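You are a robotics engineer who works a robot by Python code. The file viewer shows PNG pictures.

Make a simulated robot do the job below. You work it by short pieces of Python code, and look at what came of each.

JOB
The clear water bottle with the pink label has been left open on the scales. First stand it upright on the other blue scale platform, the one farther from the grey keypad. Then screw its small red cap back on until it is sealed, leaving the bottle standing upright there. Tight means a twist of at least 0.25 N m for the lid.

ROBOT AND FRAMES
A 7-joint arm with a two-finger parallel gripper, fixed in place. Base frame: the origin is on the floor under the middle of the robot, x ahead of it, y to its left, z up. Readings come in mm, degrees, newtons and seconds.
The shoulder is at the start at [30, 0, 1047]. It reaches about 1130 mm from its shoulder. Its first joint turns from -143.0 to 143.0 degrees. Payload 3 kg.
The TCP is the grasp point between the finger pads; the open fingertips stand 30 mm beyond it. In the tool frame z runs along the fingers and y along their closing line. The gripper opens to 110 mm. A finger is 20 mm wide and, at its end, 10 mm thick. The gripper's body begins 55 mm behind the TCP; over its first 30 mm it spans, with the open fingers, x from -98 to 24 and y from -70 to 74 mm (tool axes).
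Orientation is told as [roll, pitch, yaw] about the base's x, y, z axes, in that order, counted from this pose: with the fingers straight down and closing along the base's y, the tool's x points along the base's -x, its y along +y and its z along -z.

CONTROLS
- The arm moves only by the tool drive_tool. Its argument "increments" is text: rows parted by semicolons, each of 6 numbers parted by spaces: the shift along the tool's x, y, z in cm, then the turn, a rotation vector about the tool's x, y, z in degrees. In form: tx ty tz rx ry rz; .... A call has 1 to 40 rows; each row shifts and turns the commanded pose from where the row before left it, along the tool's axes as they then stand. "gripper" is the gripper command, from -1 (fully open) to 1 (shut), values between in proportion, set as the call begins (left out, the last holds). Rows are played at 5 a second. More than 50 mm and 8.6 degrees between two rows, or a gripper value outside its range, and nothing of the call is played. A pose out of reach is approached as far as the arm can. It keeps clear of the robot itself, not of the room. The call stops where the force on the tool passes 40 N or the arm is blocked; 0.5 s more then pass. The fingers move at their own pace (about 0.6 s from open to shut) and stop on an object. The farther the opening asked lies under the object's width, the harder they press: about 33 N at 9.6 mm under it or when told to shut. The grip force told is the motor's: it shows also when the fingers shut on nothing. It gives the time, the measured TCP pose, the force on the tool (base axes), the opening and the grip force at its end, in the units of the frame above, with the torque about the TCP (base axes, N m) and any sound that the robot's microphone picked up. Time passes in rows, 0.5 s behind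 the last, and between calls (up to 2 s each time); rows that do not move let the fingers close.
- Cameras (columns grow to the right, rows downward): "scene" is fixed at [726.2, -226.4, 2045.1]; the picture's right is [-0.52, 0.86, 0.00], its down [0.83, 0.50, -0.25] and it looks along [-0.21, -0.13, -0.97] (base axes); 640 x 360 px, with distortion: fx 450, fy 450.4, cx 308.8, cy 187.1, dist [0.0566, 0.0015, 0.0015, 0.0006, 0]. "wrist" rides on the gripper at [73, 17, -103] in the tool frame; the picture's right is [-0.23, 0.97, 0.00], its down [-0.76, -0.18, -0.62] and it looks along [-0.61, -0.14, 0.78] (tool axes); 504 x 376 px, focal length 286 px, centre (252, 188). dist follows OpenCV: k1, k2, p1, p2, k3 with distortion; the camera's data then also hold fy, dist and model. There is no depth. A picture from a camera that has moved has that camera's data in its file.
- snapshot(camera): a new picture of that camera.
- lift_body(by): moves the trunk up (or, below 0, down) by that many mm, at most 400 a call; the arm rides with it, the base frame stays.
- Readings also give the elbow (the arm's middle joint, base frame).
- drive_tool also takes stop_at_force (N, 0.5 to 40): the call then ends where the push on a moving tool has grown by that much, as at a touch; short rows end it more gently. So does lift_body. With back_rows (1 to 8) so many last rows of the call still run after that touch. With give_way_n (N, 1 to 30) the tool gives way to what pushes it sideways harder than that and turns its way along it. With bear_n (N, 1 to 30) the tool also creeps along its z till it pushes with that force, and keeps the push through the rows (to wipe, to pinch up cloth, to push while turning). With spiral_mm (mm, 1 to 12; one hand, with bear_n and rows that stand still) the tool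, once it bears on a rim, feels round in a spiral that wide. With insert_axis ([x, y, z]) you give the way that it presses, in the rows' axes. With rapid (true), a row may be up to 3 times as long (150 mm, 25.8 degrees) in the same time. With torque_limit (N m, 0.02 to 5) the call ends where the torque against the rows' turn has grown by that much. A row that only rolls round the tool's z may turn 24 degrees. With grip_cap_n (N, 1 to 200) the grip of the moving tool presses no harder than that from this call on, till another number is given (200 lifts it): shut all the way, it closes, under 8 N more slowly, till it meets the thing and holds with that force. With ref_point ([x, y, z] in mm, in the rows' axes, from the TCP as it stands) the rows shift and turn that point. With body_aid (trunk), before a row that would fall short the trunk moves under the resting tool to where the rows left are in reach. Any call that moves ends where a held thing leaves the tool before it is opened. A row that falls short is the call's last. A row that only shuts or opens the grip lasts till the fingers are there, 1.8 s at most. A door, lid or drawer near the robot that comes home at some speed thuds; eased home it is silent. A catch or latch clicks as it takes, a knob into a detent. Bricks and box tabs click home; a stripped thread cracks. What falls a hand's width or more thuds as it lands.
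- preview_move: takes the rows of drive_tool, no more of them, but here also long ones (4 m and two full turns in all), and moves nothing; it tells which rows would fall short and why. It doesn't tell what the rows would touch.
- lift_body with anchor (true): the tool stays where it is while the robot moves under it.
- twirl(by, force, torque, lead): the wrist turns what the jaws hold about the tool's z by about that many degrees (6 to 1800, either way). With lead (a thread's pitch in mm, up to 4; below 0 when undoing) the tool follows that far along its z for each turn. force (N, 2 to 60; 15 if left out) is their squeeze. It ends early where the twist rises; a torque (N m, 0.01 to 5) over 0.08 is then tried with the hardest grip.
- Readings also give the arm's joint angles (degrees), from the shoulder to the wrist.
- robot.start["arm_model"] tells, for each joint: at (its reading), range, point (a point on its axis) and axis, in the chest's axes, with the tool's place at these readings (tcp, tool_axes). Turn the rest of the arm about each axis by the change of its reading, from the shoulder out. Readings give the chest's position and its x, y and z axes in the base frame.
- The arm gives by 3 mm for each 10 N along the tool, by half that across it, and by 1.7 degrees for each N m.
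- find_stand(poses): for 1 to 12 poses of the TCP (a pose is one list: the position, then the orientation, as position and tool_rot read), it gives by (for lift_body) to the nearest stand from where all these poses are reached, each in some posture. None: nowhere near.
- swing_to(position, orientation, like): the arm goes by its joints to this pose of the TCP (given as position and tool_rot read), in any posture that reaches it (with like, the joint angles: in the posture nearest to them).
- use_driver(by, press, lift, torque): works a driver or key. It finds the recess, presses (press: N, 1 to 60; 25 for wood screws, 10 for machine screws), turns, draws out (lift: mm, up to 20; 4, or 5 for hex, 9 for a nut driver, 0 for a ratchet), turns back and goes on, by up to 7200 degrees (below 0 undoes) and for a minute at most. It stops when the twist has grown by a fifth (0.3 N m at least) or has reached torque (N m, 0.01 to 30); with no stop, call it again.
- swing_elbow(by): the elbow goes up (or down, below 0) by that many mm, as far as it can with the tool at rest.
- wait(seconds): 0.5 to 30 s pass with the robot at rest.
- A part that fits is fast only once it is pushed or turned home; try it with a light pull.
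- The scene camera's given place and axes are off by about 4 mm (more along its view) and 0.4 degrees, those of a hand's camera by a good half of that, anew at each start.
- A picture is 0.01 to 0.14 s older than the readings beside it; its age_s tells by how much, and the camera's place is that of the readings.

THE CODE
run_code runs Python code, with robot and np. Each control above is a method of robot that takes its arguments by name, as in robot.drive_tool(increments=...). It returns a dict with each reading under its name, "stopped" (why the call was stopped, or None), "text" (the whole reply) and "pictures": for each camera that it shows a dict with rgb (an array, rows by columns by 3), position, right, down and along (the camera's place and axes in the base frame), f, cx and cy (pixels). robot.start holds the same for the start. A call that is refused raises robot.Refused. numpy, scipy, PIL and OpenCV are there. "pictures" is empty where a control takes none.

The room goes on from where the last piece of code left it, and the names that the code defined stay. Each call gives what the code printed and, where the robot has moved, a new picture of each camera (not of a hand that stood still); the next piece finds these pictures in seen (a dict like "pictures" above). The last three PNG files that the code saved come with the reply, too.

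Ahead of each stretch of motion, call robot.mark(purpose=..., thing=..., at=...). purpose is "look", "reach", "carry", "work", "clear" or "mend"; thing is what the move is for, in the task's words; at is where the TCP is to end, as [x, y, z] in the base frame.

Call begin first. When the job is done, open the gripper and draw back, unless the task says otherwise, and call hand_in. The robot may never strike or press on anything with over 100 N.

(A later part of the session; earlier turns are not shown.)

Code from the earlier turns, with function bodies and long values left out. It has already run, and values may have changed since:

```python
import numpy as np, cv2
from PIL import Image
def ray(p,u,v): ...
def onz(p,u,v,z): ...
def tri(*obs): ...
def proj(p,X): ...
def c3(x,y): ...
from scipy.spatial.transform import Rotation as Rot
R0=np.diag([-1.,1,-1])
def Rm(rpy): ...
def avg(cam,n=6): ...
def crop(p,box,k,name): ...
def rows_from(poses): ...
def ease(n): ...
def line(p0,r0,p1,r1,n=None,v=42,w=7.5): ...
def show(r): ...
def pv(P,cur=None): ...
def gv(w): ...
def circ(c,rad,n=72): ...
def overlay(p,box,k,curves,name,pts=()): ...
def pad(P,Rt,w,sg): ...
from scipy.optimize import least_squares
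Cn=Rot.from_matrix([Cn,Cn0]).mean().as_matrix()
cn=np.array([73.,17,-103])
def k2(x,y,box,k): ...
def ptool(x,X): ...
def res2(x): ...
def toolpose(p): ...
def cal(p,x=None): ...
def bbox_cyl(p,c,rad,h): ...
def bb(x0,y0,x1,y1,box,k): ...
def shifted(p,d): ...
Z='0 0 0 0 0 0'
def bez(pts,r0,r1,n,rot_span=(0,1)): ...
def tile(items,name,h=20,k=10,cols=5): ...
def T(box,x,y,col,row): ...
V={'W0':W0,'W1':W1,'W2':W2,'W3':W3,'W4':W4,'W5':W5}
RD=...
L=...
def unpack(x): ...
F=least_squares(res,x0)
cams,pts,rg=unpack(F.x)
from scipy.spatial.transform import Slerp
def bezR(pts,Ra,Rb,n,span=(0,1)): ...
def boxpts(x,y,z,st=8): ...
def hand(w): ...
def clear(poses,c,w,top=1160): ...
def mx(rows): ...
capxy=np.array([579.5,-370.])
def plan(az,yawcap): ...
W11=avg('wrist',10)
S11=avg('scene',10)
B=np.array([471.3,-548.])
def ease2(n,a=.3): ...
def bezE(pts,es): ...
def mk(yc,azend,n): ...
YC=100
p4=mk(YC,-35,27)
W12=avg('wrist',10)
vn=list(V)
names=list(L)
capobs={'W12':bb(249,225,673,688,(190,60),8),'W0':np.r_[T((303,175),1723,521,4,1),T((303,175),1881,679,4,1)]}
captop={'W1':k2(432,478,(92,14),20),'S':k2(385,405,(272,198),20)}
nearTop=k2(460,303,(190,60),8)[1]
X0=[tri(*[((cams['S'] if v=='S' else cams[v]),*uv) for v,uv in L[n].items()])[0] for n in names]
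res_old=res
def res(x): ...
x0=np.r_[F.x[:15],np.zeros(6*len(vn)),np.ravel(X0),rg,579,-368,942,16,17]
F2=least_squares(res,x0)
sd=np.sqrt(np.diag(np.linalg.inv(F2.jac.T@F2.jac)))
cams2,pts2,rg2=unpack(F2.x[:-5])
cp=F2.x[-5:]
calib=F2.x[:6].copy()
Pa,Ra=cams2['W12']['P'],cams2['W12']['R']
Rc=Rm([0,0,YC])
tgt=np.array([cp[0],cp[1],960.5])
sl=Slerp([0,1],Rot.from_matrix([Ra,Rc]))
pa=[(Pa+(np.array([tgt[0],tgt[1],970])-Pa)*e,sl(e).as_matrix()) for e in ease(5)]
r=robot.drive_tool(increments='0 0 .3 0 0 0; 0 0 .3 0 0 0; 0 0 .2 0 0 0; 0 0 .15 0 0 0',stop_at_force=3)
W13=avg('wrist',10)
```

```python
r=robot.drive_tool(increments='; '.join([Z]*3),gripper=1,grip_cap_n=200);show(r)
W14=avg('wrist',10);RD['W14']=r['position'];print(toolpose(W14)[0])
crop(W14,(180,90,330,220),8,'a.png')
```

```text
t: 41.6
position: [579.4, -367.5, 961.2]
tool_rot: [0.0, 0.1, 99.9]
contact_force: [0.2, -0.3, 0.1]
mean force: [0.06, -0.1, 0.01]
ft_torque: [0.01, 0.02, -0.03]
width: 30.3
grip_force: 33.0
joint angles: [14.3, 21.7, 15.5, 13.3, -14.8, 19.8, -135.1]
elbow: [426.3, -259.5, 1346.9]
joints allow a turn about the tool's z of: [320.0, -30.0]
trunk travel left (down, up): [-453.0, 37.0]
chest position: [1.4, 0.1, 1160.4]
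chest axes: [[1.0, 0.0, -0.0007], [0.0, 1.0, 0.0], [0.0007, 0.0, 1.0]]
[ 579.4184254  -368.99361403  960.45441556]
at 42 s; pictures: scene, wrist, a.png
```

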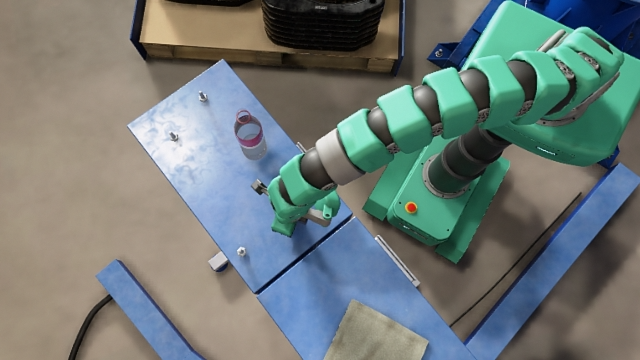

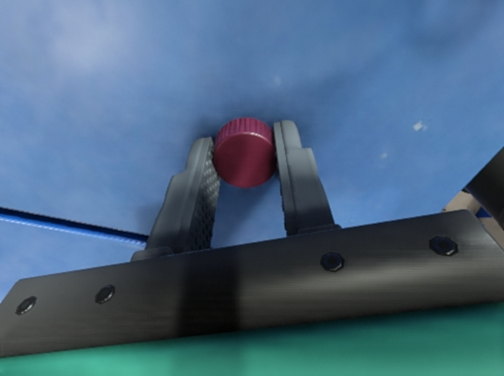

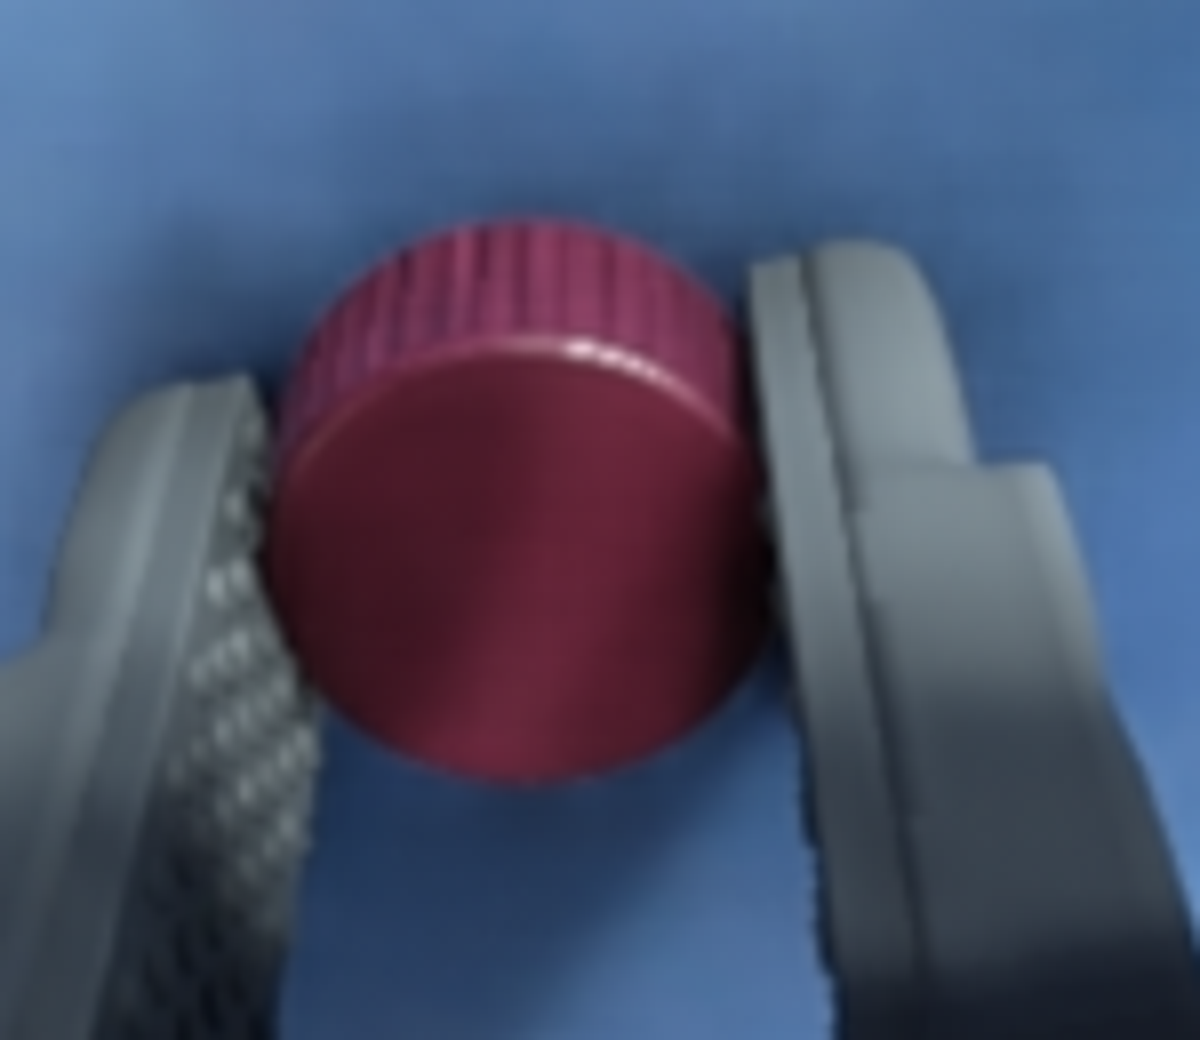

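```python
def toolcam(p,x=None):
    x=calib if x is None else x
    C=Cn@Rot.from_rotvec(x[3:6],degrees=True).as_matrix();q=dict(p);q['position']=cn+x[:3];q['right'],q['down'],q['along']=C.T;return q
tc=toolcam(W14)
def rescap(c):
    b=bbox_cyl(tc,[c[0],c[1],c[2]-c[3]/2+.4],15.95,c[3]-.8)+np.array([-1,-1,1,1])*.3
    ob=bb(0,217,0,788,(180,90),8)
    return [b[1]-ob[1],b[3]-ob[3],(b[0]+b[2])/2-k2(527,0,(180,90),8)[0],proj(tc,circ([c[0],c[1],c[2]-c[3]+.5],15.45))[:,1].min()-k2(0,344,(180,90),8)[1],(c[2]-30.5)/4,(c[3]-15.3)/2]
fc=least_squares(rescap,[0,0,31,15.3]);print(fc.x.round(2),fc.fun.round(2))
c0=np.array([579.6,-368.5,960.5]);u=(capxy-B)/np.linalg.norm(capxy-B)
e1=np.array([*(B+38*u),1222.])
p5=[(p,Rc) for p in bezE([c0,c0+[0,0,130],[*(capxy-15*u),1215],[*(B+110*u),1228],e1],ease(15))]
rows5=rows_from(p5);t=robot.preview_move(increments=rows5)['text'];print(mx(rows5),t,[c[0] for c in clear(p5,B,32)])
assert t.startswith('every') and min(c[0] for c in clear(p5,B,32))>25
robot.mark(purpose='carry',thing='small red cap',at=[471,-548,1180])
r=robot.drive_tool(increments=rows5);show(r)
W15=avg('wrist',10);RD['W15']=r['position'];print(toolpose(W15)[0],Rot.from_matrix(toolpose(W15)[1]@R0.T).as_euler('xyz',degrees=True))
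overlay(cal(W15),(200,0,380,200),6,[circ([*B,1143],15.8),circ([*B,1160],13.5),circ([*B,1083],30)],'a.png')
```

```text
[ 0.6   0.42 29.38 15.64] [ 0.02 -0.17  0.    0.11 -0.28  0.17]
(15, np.float64(3.81), np.float64(0.0)) every row is in reach [71, 71, 71, 74, 79, 85, 81, 86, 101, 112, 87, 64, 46, 36, 33, 32]
t: 45.1
position: [487.7, -513.6, 1221.4]
tool_rot: [-0.1, 0.2, 99.9]
contact_force: [-1.0, 0.3, 0.0]
ft_torque: [0.01, -0.03, 0.0]
width: 30.3
grip_force: 33.0
joint angles: [31.4, 19.4, 10.5, 4.1, -11.3, 34.4, -152.0]
elbow: [342.4, -325.2, 1471.5]
joints allow a turn about the tool's z of: [330.0, -20.0]
trunk travel left (down, up): [-453.0, 37.0]
chest position: [-0.1, -0.9, 1157.2]
chest axes: [[1.0, 0.0, -0.0005], [0.0, 1.0, 0.0001], [0.0005, -0.0001, 1.0]]
[ 487.0531757  -513.854367   1221.41593124] [ -0.02374909   0.22914272 100.01994083]
at 45 s; pictures: scene, wrist, a.png
```

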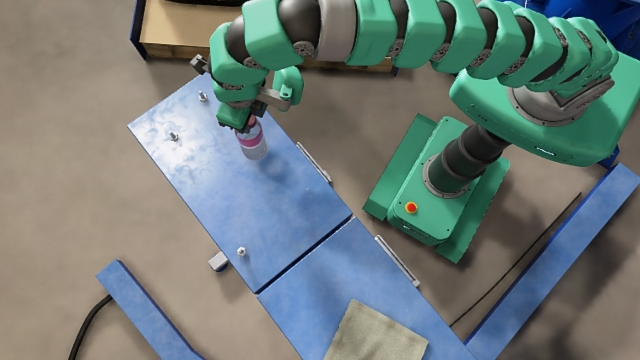

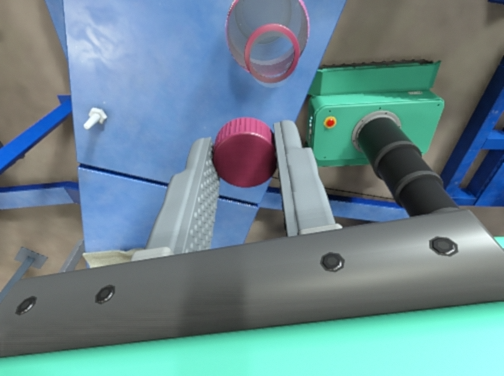

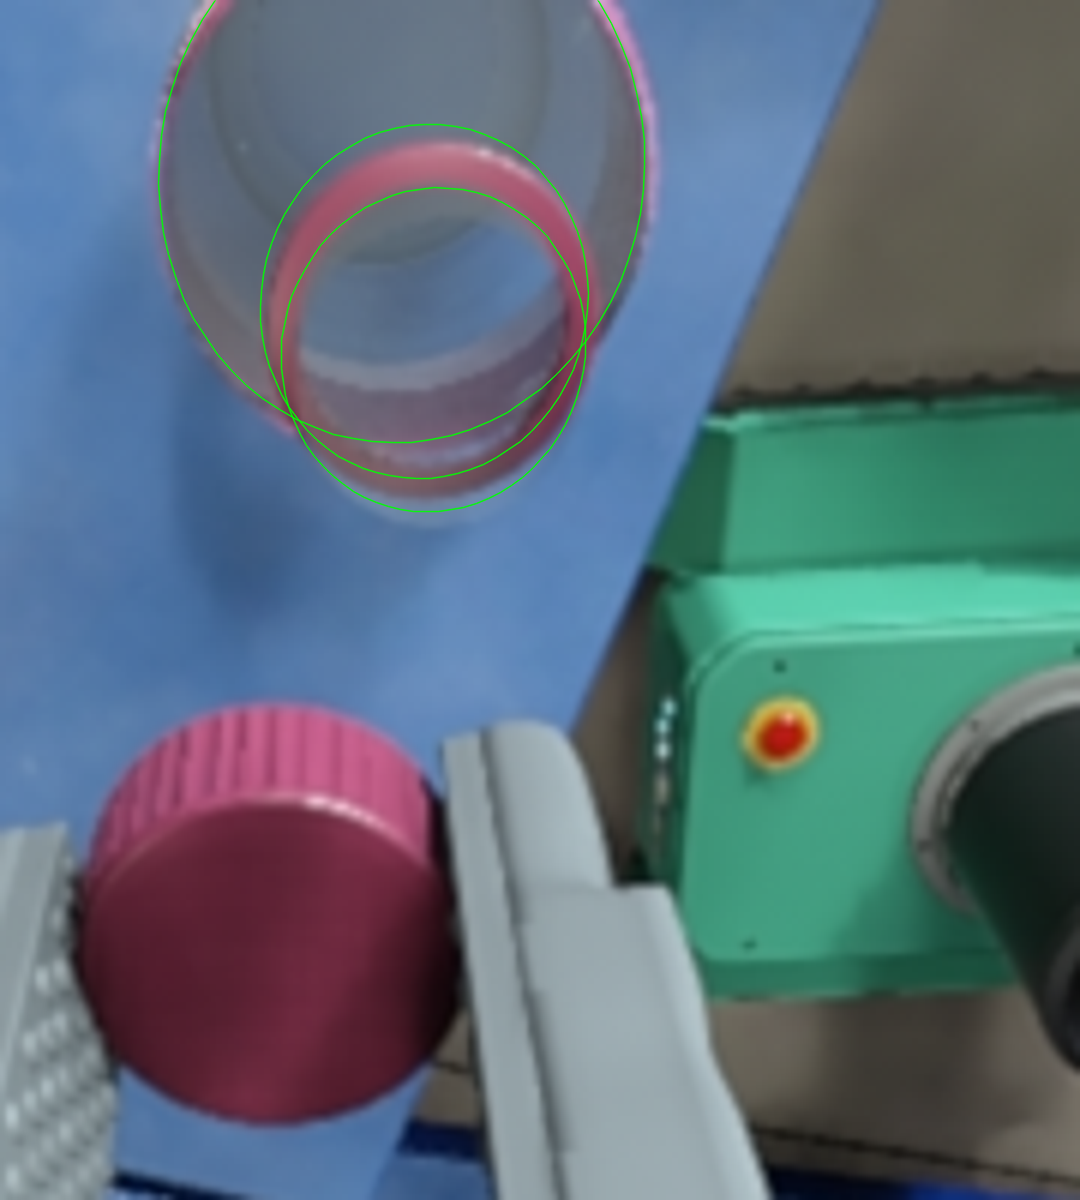

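```python
ob15=bb(269,139,601,497,(200,0),6)
def fitring(p,ob,rad=15.8,idx=(0,1,2,3)):
    q=cal(p)
    return least_squares(lambda c:np.r_[((bbox_cyl(q,c,rad,1.9)+np.array([-1,-1,1,1])*.3-ob)/.25)[list(idx)],(c[2]-1143)/1.5],[*B,1143])
fr=fitring(W15,ob15);print(fr.x.round(2),fr.fun.round(2))
P15,R15=toolpose(W15);print('ring in tool',(R15.T@(fr.x-P15)).round(2))
captool=np.array([0.5,0.4,30.3])
Rc=Rm([0,0,YC])
tgt=np.array([fr.x[0],fr.x[1],fr.x[2]+17+8])-Rc@captool;print(tgt)
sl=Slerp([0,1],Rot.from_matrix([R15,Rc]))
es=ease(7);P=bezE([P15,[tgt[0]+2,tgt[1]+4,P15[2]-3],tgt],es)
p6=[(p,sl(e).as_matrix()) for p,e in zip(P,es)]
robot.mark(purpose='carry',thing='small red cap',at=[round(tgt[0]),round(tgt[1]),1180])
r=robot.drive_tool(increments=rows_from(p6)+'; '+Z+'; '+Z);show(r)
W16=avg('wrist',12);RD['W16']=r['position'];P16,R16=toolpose(W16);print(P16,Rot.from_matrix(R16@R0.T).as_euler('xyz',degrees=True))
ax=P16+R16@captool
overlay(cal(W16),(190,60,310,200),8,[circ([ax[0],ax[1],fr.x[2]],15.8),circ([ax[0],ax[1],fr.x[2]+17],13.5),circ(ax,16)],'a.png')
crop(W16,(205,75,290,150),14,'b.png')
```

```text
[ 470.3  -546.45 1142.89] [ 0.3  -0.29 -0.29  0.33 -0.07]
ring in tool [28.87 22.2  78.63]
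[ 470.6072937  -545.88431872 1198.18921863]
t: 47.1
position: [472.1, -545.4, 1200.3]
tool_rot: [0.0, 0.3, 100.0]
contact_force: [-0.7, -0.4, -0.1]
mean force: [-0.05, -0.11, 0.03]
ft_torque: [0.0, -0.02, -0.03]
width: 30.3
grip_force: 32.8
joint angles: [38.9, 20.5, 7.6, 3.8, -7.4, 34.1, -153.9]
elbow: [329.1, -352.3, 1452.7]
joints allow a turn about the tool's z of: [330.0, -20.0]
trunk travel left (down, up): [-453.0, 37.0]
chest position: [1.2, -0.2, 1155.0]
chest axes: [[1.0, 0.0, -0.0005], [0.0, 1.0, 0.0001], [0.0005, -0.0001, 1.0]]
[ 473.28533287 -548.9243412  1199.58380523] [-0.15601575  0.2858116  99.88103663]
at 47 s; pictures: scene, wrist, a.png, b.png
```

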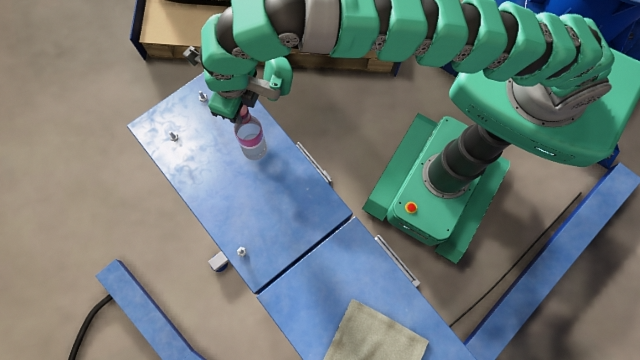

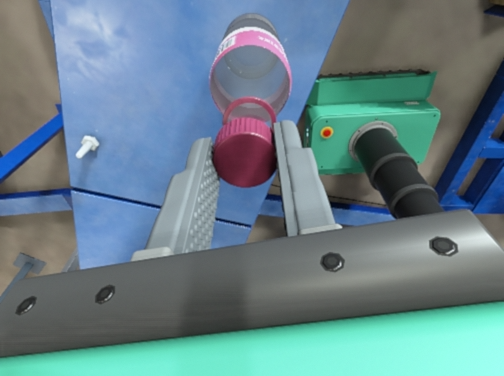

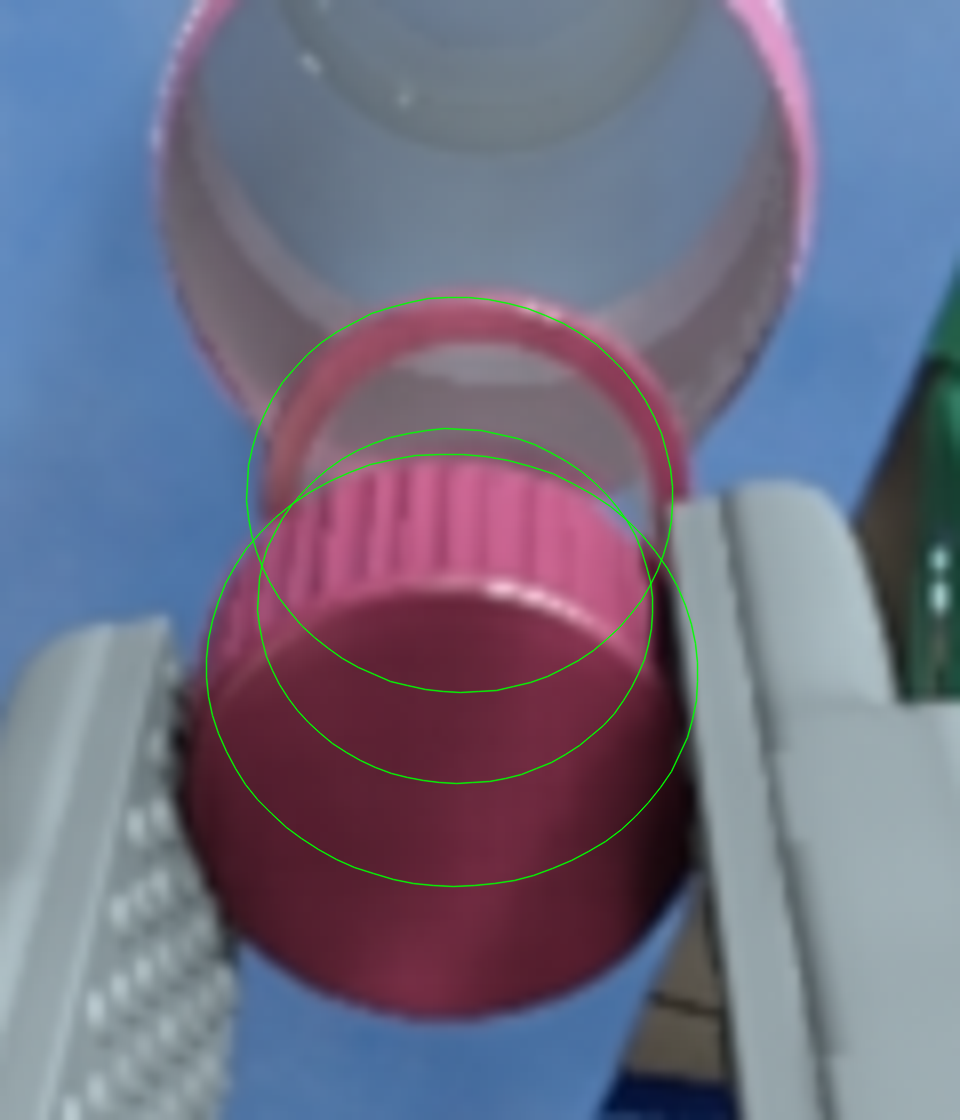

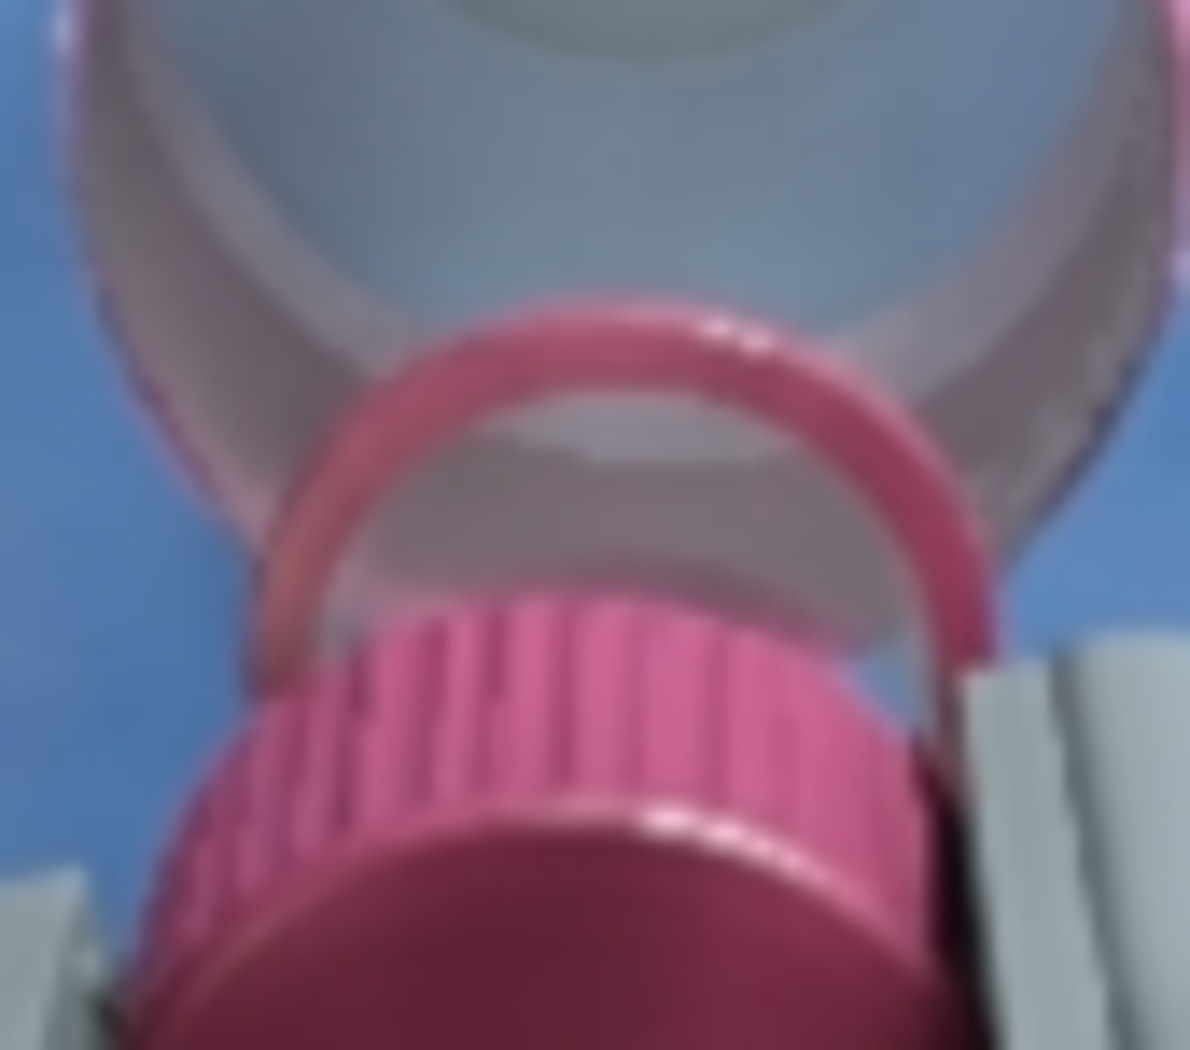

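```python
ob16=bb(252,297,999,0,(205,75),14)
tc16=toolcam(W16)
for z in (54,56,57,58,60):
    f=least_squares(lambda c:(bbox_cyl(tc16,[c[0],c[1],z],c[2],1.9)+np.array([-1,-1,1,1])*.3-ob16)[:3],[0,0,15.8]);print(z,f.x.round(2))
f=least_squares(lambda c:(bbox_cyl(toolcam(W15),c,15.8,1.9)+np.array([-1,-1,1,1])*.3-ob15),[29,22,78]);print('W15',f.x.round(2))
```

```text
54 [ 1.52  2.17 15.3 ]
56 [ 0.6   1.93 15.5 ]
57 [ 0.14  1.81 15.6 ]
58 [-0.33  1.69 15.7 ]
60 [-1.25  1.44 15.9 ]
W15 [28.87 22.2  78.59]
at 47 s; pictures: none, as the robot has not moved
```

```python
rv=Rc.T@np.array([0.08,-0.25,0])
rows='-0.03 0.14 0.3 %.3f %.3f 0; 0 0 .3 0 0 0; '%(rv[0],rv[1])+'; '.join(['0 0 .2 0 0 0']*10)
robot.mark(purpose='carry',thing='small red cap',at=[471,-546,1178])
r=robot.drive_tool(increments=rows,stop_at_force=3.5);show(r)
W17=avg('wrist',10);P17,R17=toolpose(W17);print(P17,Rot.from_matrix(R17@R0.T).as_euler('xyz',degrees=True))
crop(W17,(190,10,310,200),6,'a.png')
```

```text
t: 49.7
position: [470.6, -545.0, 1181.2]
tool_rot: [-0.5, 0.2, 100.0]
contact_force: [-0.6, -0.2, 2.1]
ft_torque: [0.02, -0.04, 0.01]
width: 30.3
grip_force: 33.6
joint angles: [38.9, 20.3, 8.0, 5.1, -7.4, 32.5, -153.8]
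elbow: [328.2, -350.6, 1449.5]
joints allow a turn about the tool's z of: [330.0, -20.0]
trunk travel left (down, up): [-450.0, 40.0]
chest position: [1.3, -0.1, 1155.0]
chest axes: [[1.0, 0.0, -0.0005], [0.0, 1.0, 0.0], [0.0005, 0.0, 1.0]]
stopped in row 11: the force on the tool changed by as much as was asked; the commanded pose now lies on the row's line, as far along as the tool got
[ 470.9924897  -545.29647235 1181.58480874] [ -0.52438378   0.05897946 100.0145017 ]
at 50 s; pictures: scene, wrist, a.png
```

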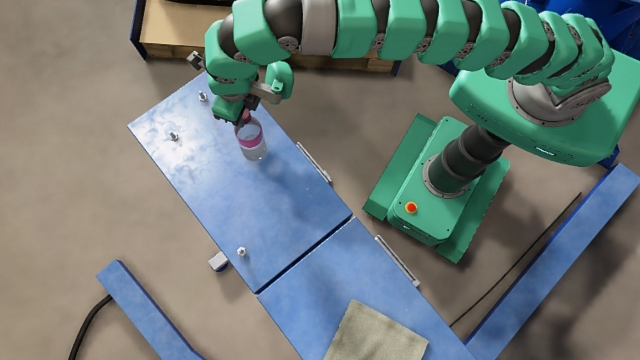

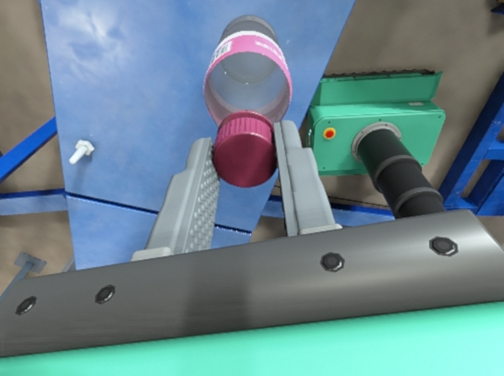

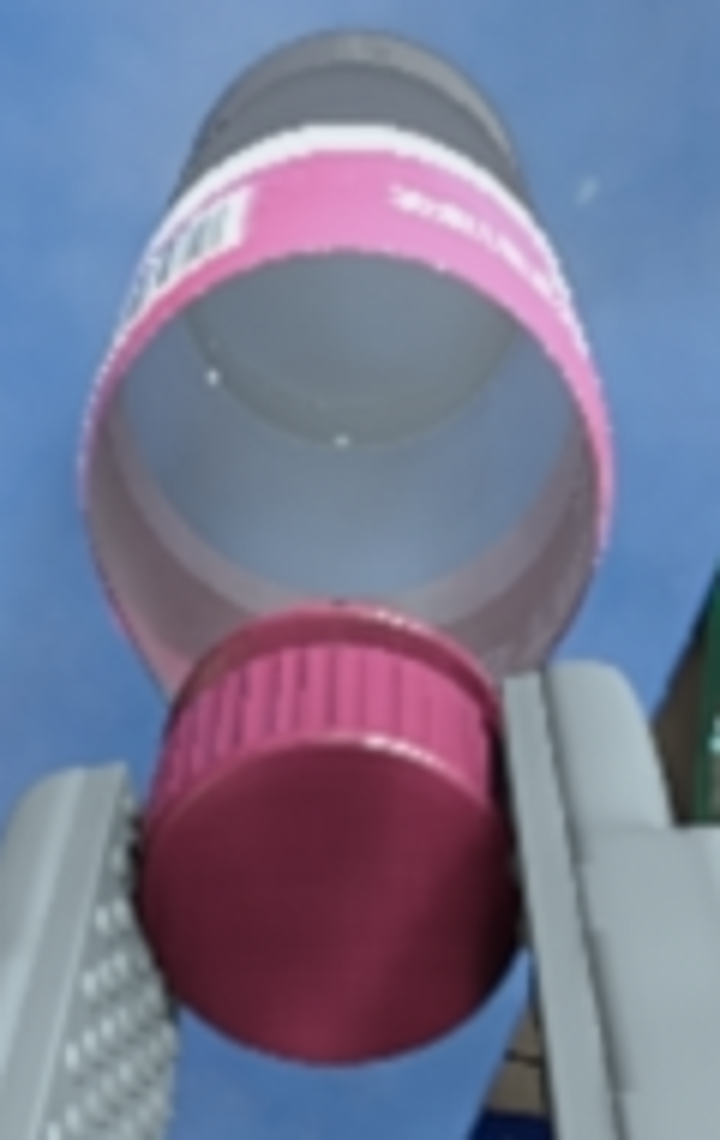

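```python
angs=[0,3,7,11]+[14]*20+[10,6,3]
print(sum(angs))
robot.mark(purpose='work',thing='small red cap',at=[471,-546,1176])
r=robot.drive_tool(increments='; '.join('0 0 0 0 0 %g'%a for a in angs),bear_n=14,torque_limit=0.2);show(r)
W18=avg('wrist',8);P18,R18=toolpose(W18);print(P18,Rot.from_matrix(R18@R0.T).as_euler('xyz',degrees=True))
crop(W18,(190,10,310,200),6,'a.png')
```

```text
320
t: 55.5
position: [469.1, -544.8, 1177.6]
tool_rot: [0.1, 0.4, 140.0]
contact_force: [-0.1, -1.8, 13.1]
ft_torque: [-0.09, 0.17, 0.12]
width: 30.3
grip_force: 33.9
joint angles: [16.9, 26.4, 21.7, -5.7, -8.6, 40.0, 155.7]
elbow: [368.0, -332.1, 1374.5]
joints allow a turn about the tool's z of: [10.0, -350.0]
trunk travel left (down, up): [-450.0, 40.0]
chest position: [0.6, 1.2, 1156.7]
chest axes: [[1.0, 0.0, -0.0001], [0.0, 1.0, -0.0005], [0.0001, 0.0005, 1.0]]
[ 471.17033821 -545.40655926 1177.85079088] [  0.18376542   0.46989372 140.07046723]
at 56 s; pictures: scene, wrist, a.png
```

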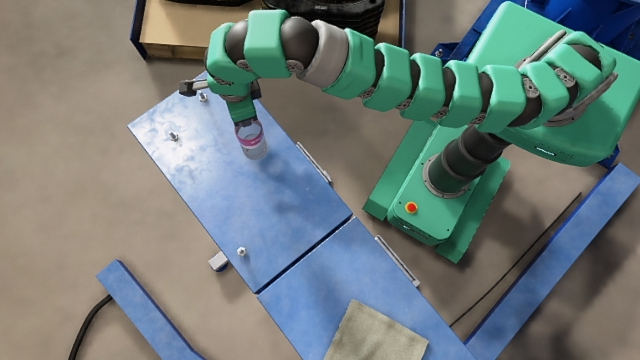

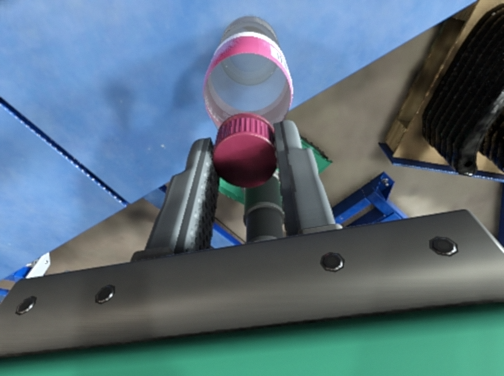

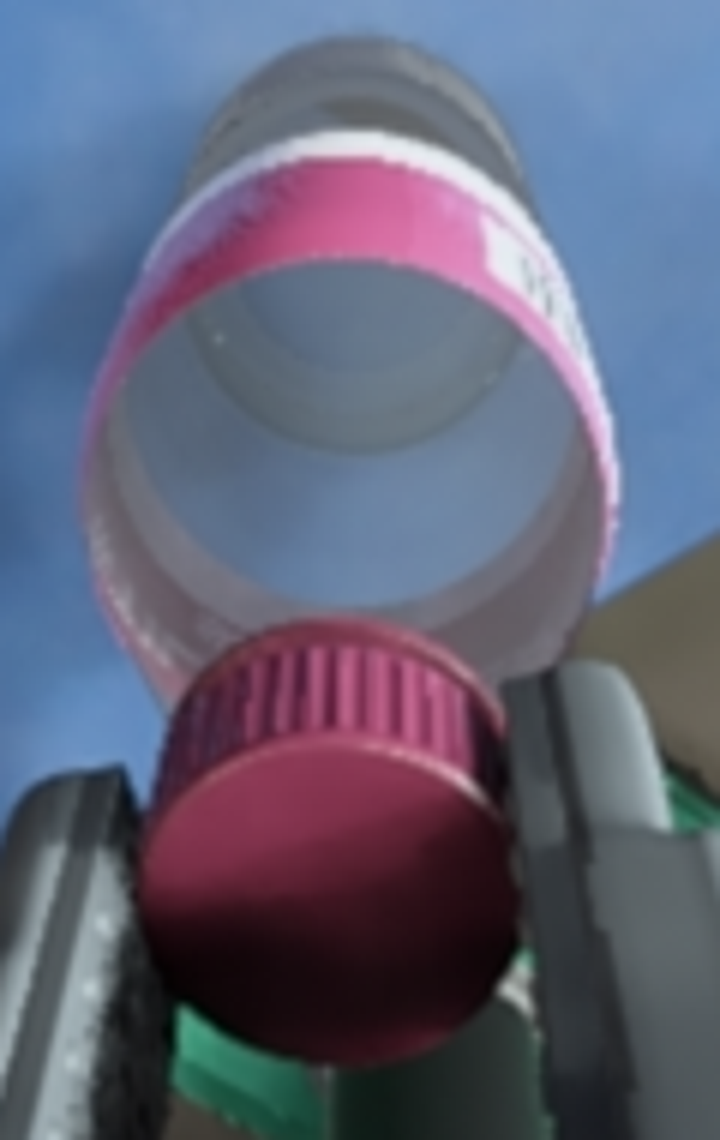

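```python
def unwrap(p,c,name=None):
    az=np.radians(np.arange(0,720)/2);zs=np.linspace(1084,1026,80)
    rad=np.interp(zs,[1026,1068,1083],[32,32.3,30])
    X=np.array([[c[0]+rr*np.cos(az),c[1]+rr*np.sin(az),0*az+z] for z,rr in zip(zs,rad)]).transpose(0,2,1)
    uv=proj(p,X.reshape(-1,3)).reshape(80,720,2).astype(np.float32)
    im=cv2.remap(p['rgb'],uv[...,0],uv[...,1],cv2.INTER_CUBIC)
    d=np.array(p['position'][:2])-c;vis=(np.cos(az)*d[0]+np.sin(az)*d[1])>32;im[:,~vis]//=4
    im=cv2.resize(im,(1440,160),interpolation=cv2.INTER_CUBIC)
    for a in range(0,360,30): cv2.putText(im,'|%d'%a,(a*4,12),0,.45,(0,255,0),1)
    return im
Bc=np.array([470.6,-546.])
Image.fromarray(np.vstack([unwrap(cal(p),Bc) for p in (W11,W16,W17,W18)])).save('a.png')
S18=avg('scene',8)
Image.fromarray(np.hstack([S11['rgb'][100:170,220:285],S18['rgb'][100:170,220:285]])).resize((1560,840),Image.BICUBIC).save('b.png')
```

```text
at 56 s; pictures: a.png, b.png
```

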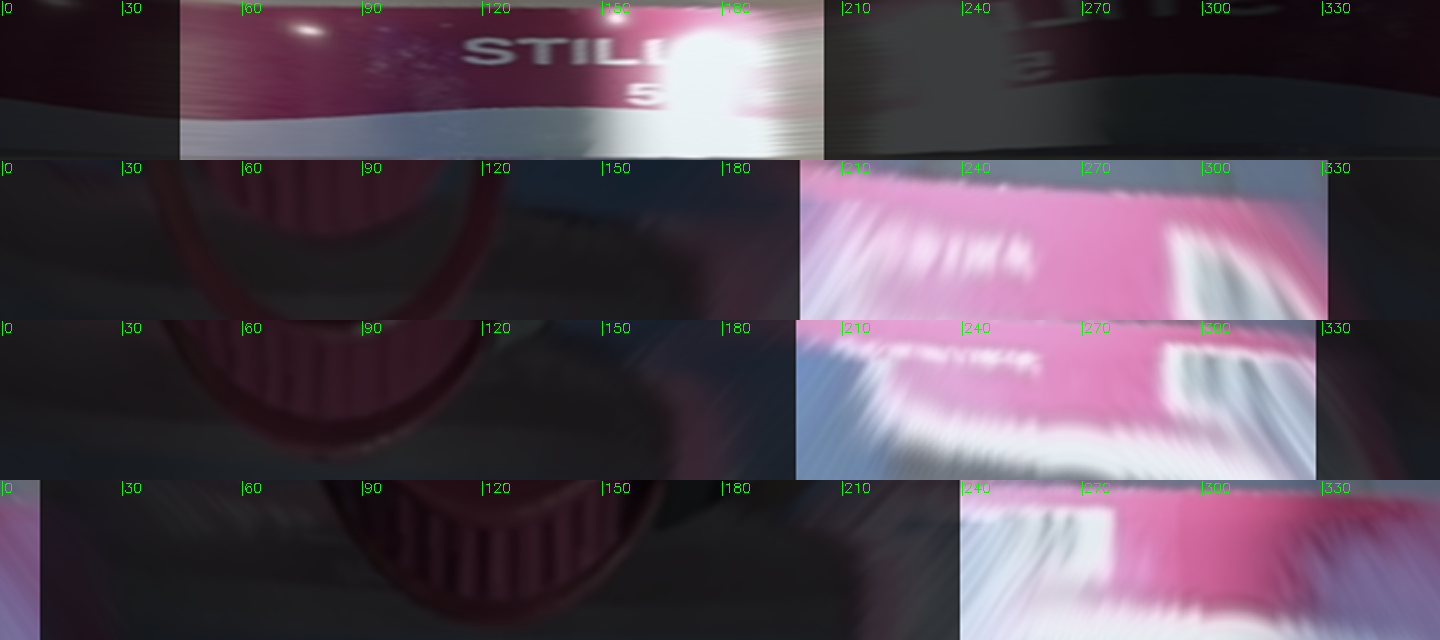

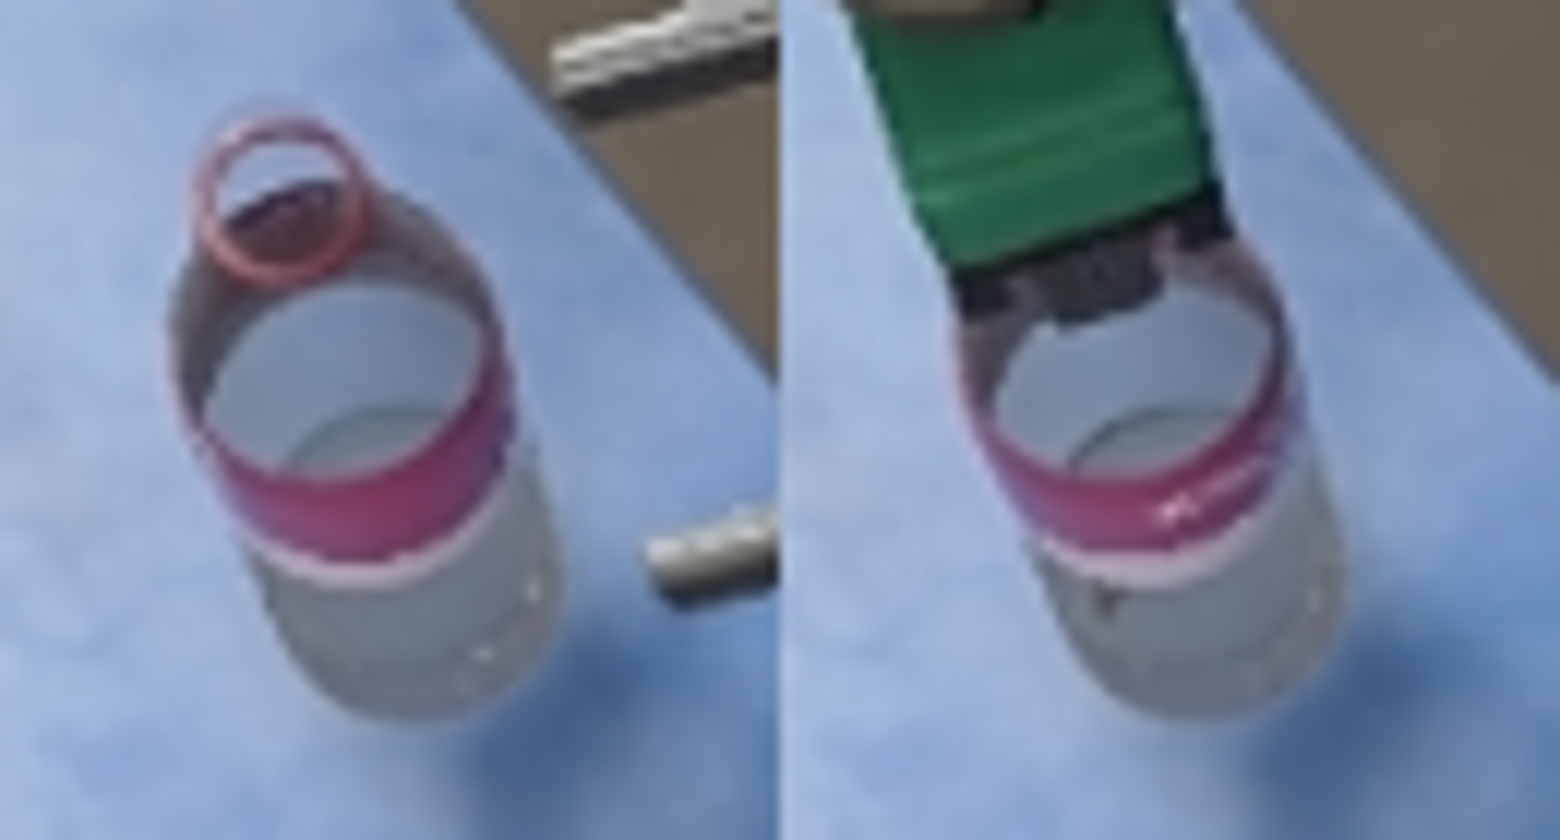

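```python
backrows='; '.join([Z]+['0 0 0 0 0 %g'%a for a in (-4,-12,-20,-22,-22,-22,-20,-12,-6)])
print(robot.preview_move(increments='0 0 -.2 0 0 0; 0 0 -.2 0 0 0; '+backrows)['text'])
robot.mark(purpose='work',thing='small red cap',at=[471,-546,1178])
r=robot.drive_tool(increments='0 0 -.2 0 0 0; 0 0 -.18 0 0 0; '+Z+'; '+Z);show(r)
```

```text
every row is in reach
t: 56.4
position: [468.8, -545.3, 1177.8]
tool_rot: [0.0, 0.4, 139.9]
contact_force: [-0.8, -0.2, 6.6]
mean force: [-0.37, -0.54, 6.18]
ft_torque: [-0.08, 0.24, 0.02]
width: 30.3
grip_force: 32.7
joint angles: [17.6, 24.5, 20.9, -3.1, -11.9, 37.9, 156.8]
elbow: [362.1, -331.9, 1392.1]
joints allow a turn about the tool's z of: [10.0, -350.0]
trunk travel left (down, up): [-450.0, 40.0]
chest position: [0.9, 0.8, 1156.9]
chest axes: [[1.0, 0.0, -0.0003], [0.0, 1.0, -0.0001], [0.0003, 0.0001, 1.0]]
at 56 s; pictures: scene, wrist
```

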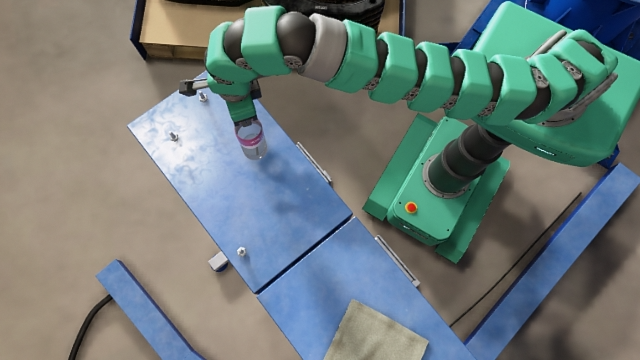

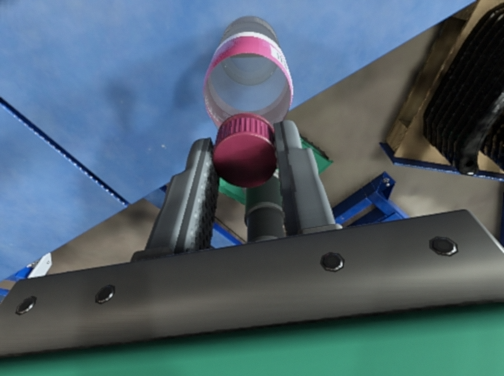

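```python
r=robot.drive_tool(increments='0 0 -.16 0 0 0; 0 0 -.14 0 0 0');print(r['position'],r['contact_force'],r['ft_torque'])
assert abs(r['contact_force'][2])<3.5
r=robot.drive_tool(increments=Z+'; '+backrows,gripper=gv(50));show(r)
W19=avg('wrist',10);P19,R19=toolpose(W19);print(P19,Rot.from_matrix(R19@R0.T).as_euler('xyz',degrees=True))
crop(W19,(180,90,330,220),8,'a.png')
Image.fromarray(np.vstack([unwrap(cal(p),Bc) for p in (W17,W18,W19)])).save('b.png')
```

```text
[470.9, -546.0, 1177.2] [-1.3, -1.0, 4.2] [-0.16, 0.2, -0.02]
Traceback (most recent call last):
  File "code44", line 3, in <module>
    assert abs(r['contact_force'][2])<3.5
           ^^^^^^^^^^^^^^^^^^^^^^^^^^^^^^
AssertionError
at 57 s; pictures: scene, wrist
```

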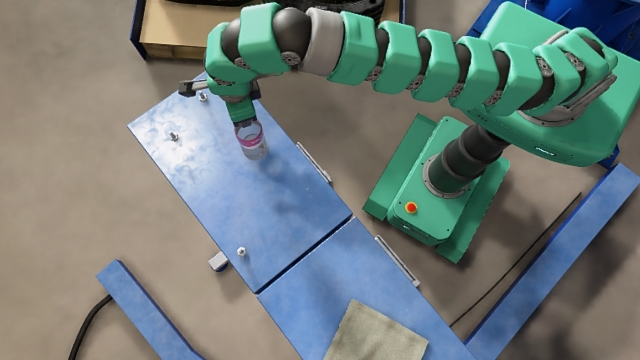

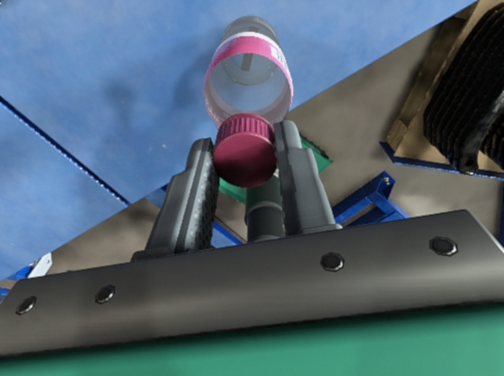

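```python
r=robot.wait(seconds=0.6);show(r)
```

```text
t: 57.8
position: [470.8, -546.0, 1177.2]
tool_rot: [0.0, 0.2, 140.1]
contact_force: [-0.7, -1.0, 4.4]
mean force: [-1.26, -0.4, 4.26]
ft_torque: [-0.1, 0.19, -0.01]
width: 30.3
grip_force: 33.0
joint angles: [20.6, 23.0, 18.9, -0.7, -13.4, 36.3, 159.0]
elbow: [355.1, -335.1, 1406.7]
trunk travel left (down, up): [-450.0, 40.0]
chest position: [1.3, 0.2, 1155.7]
chest axes: [[1.0, 0.0, -0.0003], [0.0, 1.0, 0.0], [0.0003, 0.0, 1.0]]
at 58 s; pictures: scene, wrist
```

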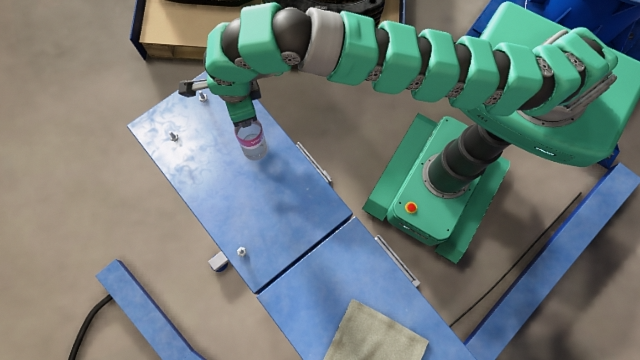

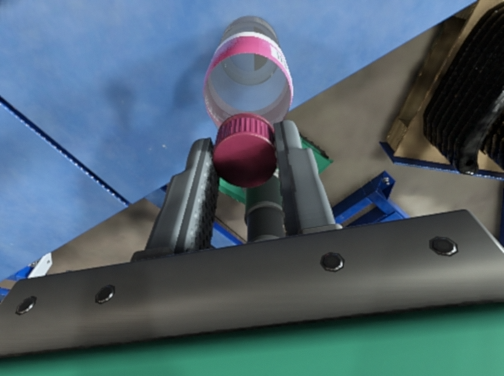

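```python
r=robot.drive_tool(increments='0 0 -.2 0 0 0; '+backrows,gripper=gv(50));show(r)
W19=avg('wrist',10);P19,R19=toolpose(W19);print(P19,Rot.from_matrix(R19@R0.T).as_euler('xyz',degrees=True))
overlay(toolcam(W19),(180,90,330,220),8,[circ([0.5,0.4,29.4],15.95),circ([0.5,0.4,14.2],15.95)],'a.png')
Image.fromarray(np.vstack([unwrap(cal(p),Bc) for p in (W17,W18,W19)])).save('b.png')
```

```text
t: 60.4
position: [471.0, -544.7, 1179.7]
tool_rot: [0.4, 0.1, -79.8]
contact_force: [-1.0, -0.8, 0.5]
ft_torque: [-0.02, 0.02, -0.01]
width: 49.7
grip_force: 0.1
joint angles: [45.2, 20.1, 3.9, 5.8, -3.5, 32.1, 27.4]
elbow: [322.4, -358.3, 1453.1]
joints allow a turn about the tool's z of: [150.0, -210.0]
trunk travel left (down, up): [-450.0, 40.0]
chest position: [-0.7, 0.4, 1156.9]
chest axes: [[1.0, 0.0, -0.0004], [0.0, 1.0, 0.0], [0.0004, 0.0, 1.0]]
[ 470.4956242  -545.42552389 1179.57080522] [  0.33686091   0.18173428 -79.82967607]
at 60 s; pictures: scene, wrist, a.png, b.png
```

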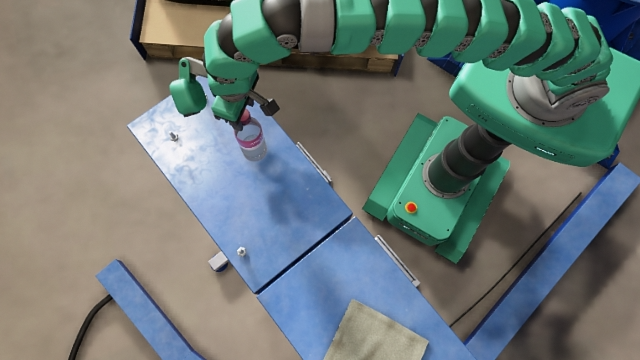

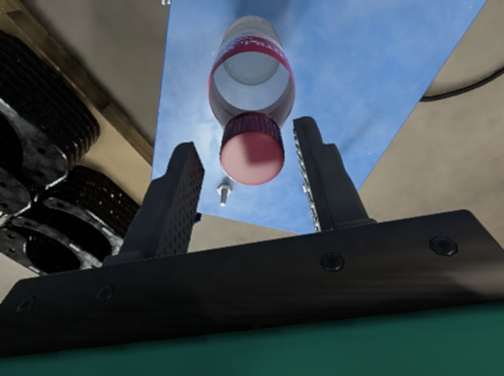

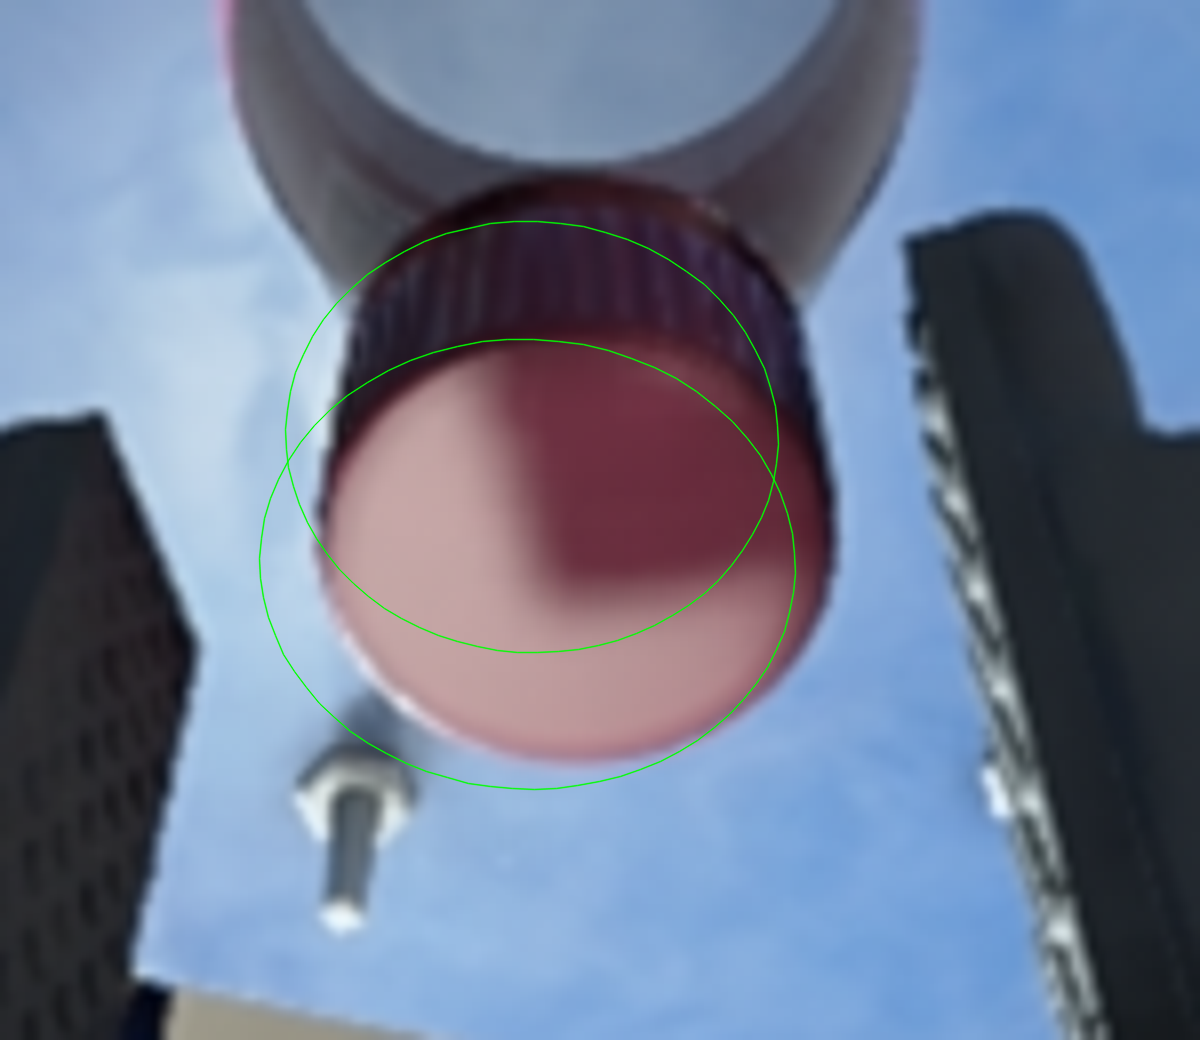

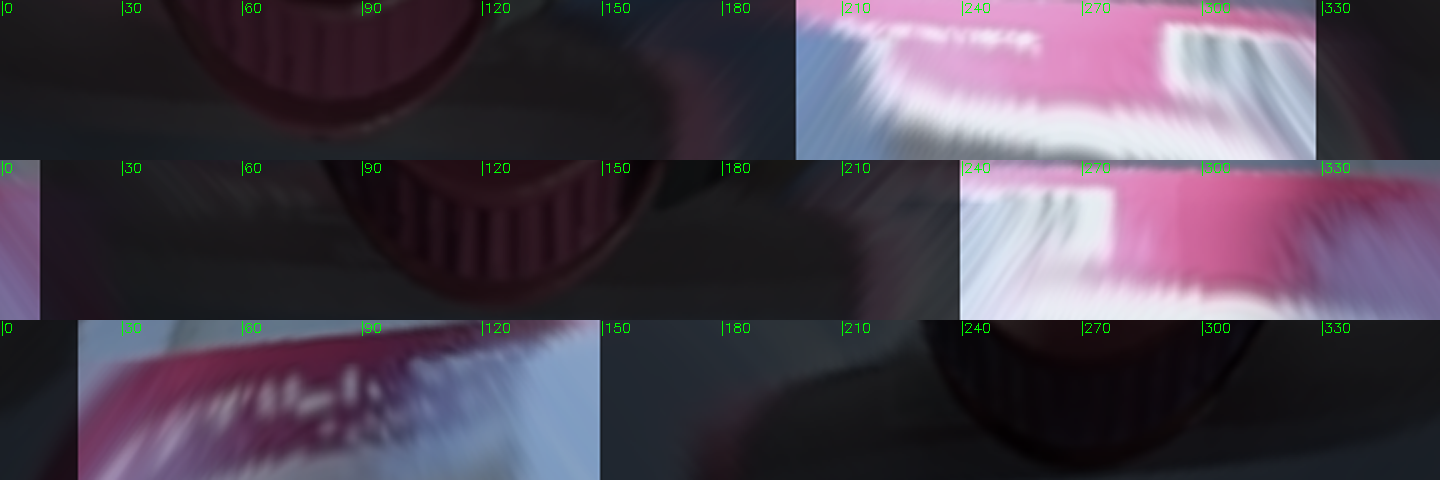

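```python
tc=toolcam(W19);bx=(180,90)
def captop(tc,l,rt,bot,near):
    def rs(c):
        b=bbox_cyl(tc,[c[0],c[1],c[2]+7.8+.4],15.95,14.8)+np.array([-1,-1,1,1])*.3
        return [b[0]-k2(l,0,bx,8)[0],b[2]-k2(rt,0,bx,8)[0],b[3]-k2(0,bot,bx,8)[1],proj(tc,circ([c[0],c[1],c[2]+.5],15.45))[:,1].min()-k2(0,near,bx,8)[1],(c[2]-16)/3]
    return least_squares(rs,[0,0,15])
f=captop(tc,316,839,765,331);print(f.x.round(2),f.fun.round(2))
```

```text
[-0.99  3.12 17.17] [-0.23  0.23  0.03  0.02  0.39]
at 60 s; pictures: none, as the robot has not moved
```

```python
rv=R19.T@np.array([-0.3,-0.15,0])
robot.mark(purpose='work',thing='small red cap',at=[473,-544,1177])
r=robot.drive_tool(increments='-0.05 0.14 0.12 %.3f %.3f 0; -0.04 0.13 0.11 0 0 0'%(rv[0],rv[1]),gripper=gv(42));print(r['position'],r['tool_rot'],r['contact_force'])
W20=avg('wrist',8)
overlay(toolcam(W20),(180,90,330,220),8,[circ([0.6,0.42,29.4],15.95),circ([0.6,0.42,14.2],15.45)],'a.png')
```

```text
[472.8, -545.9, 1177.6] [0.4, -0.2, -79.8] [0.3, -0.6, 0.4]
at 61 s; pictures: scene, wrist, a.png
```

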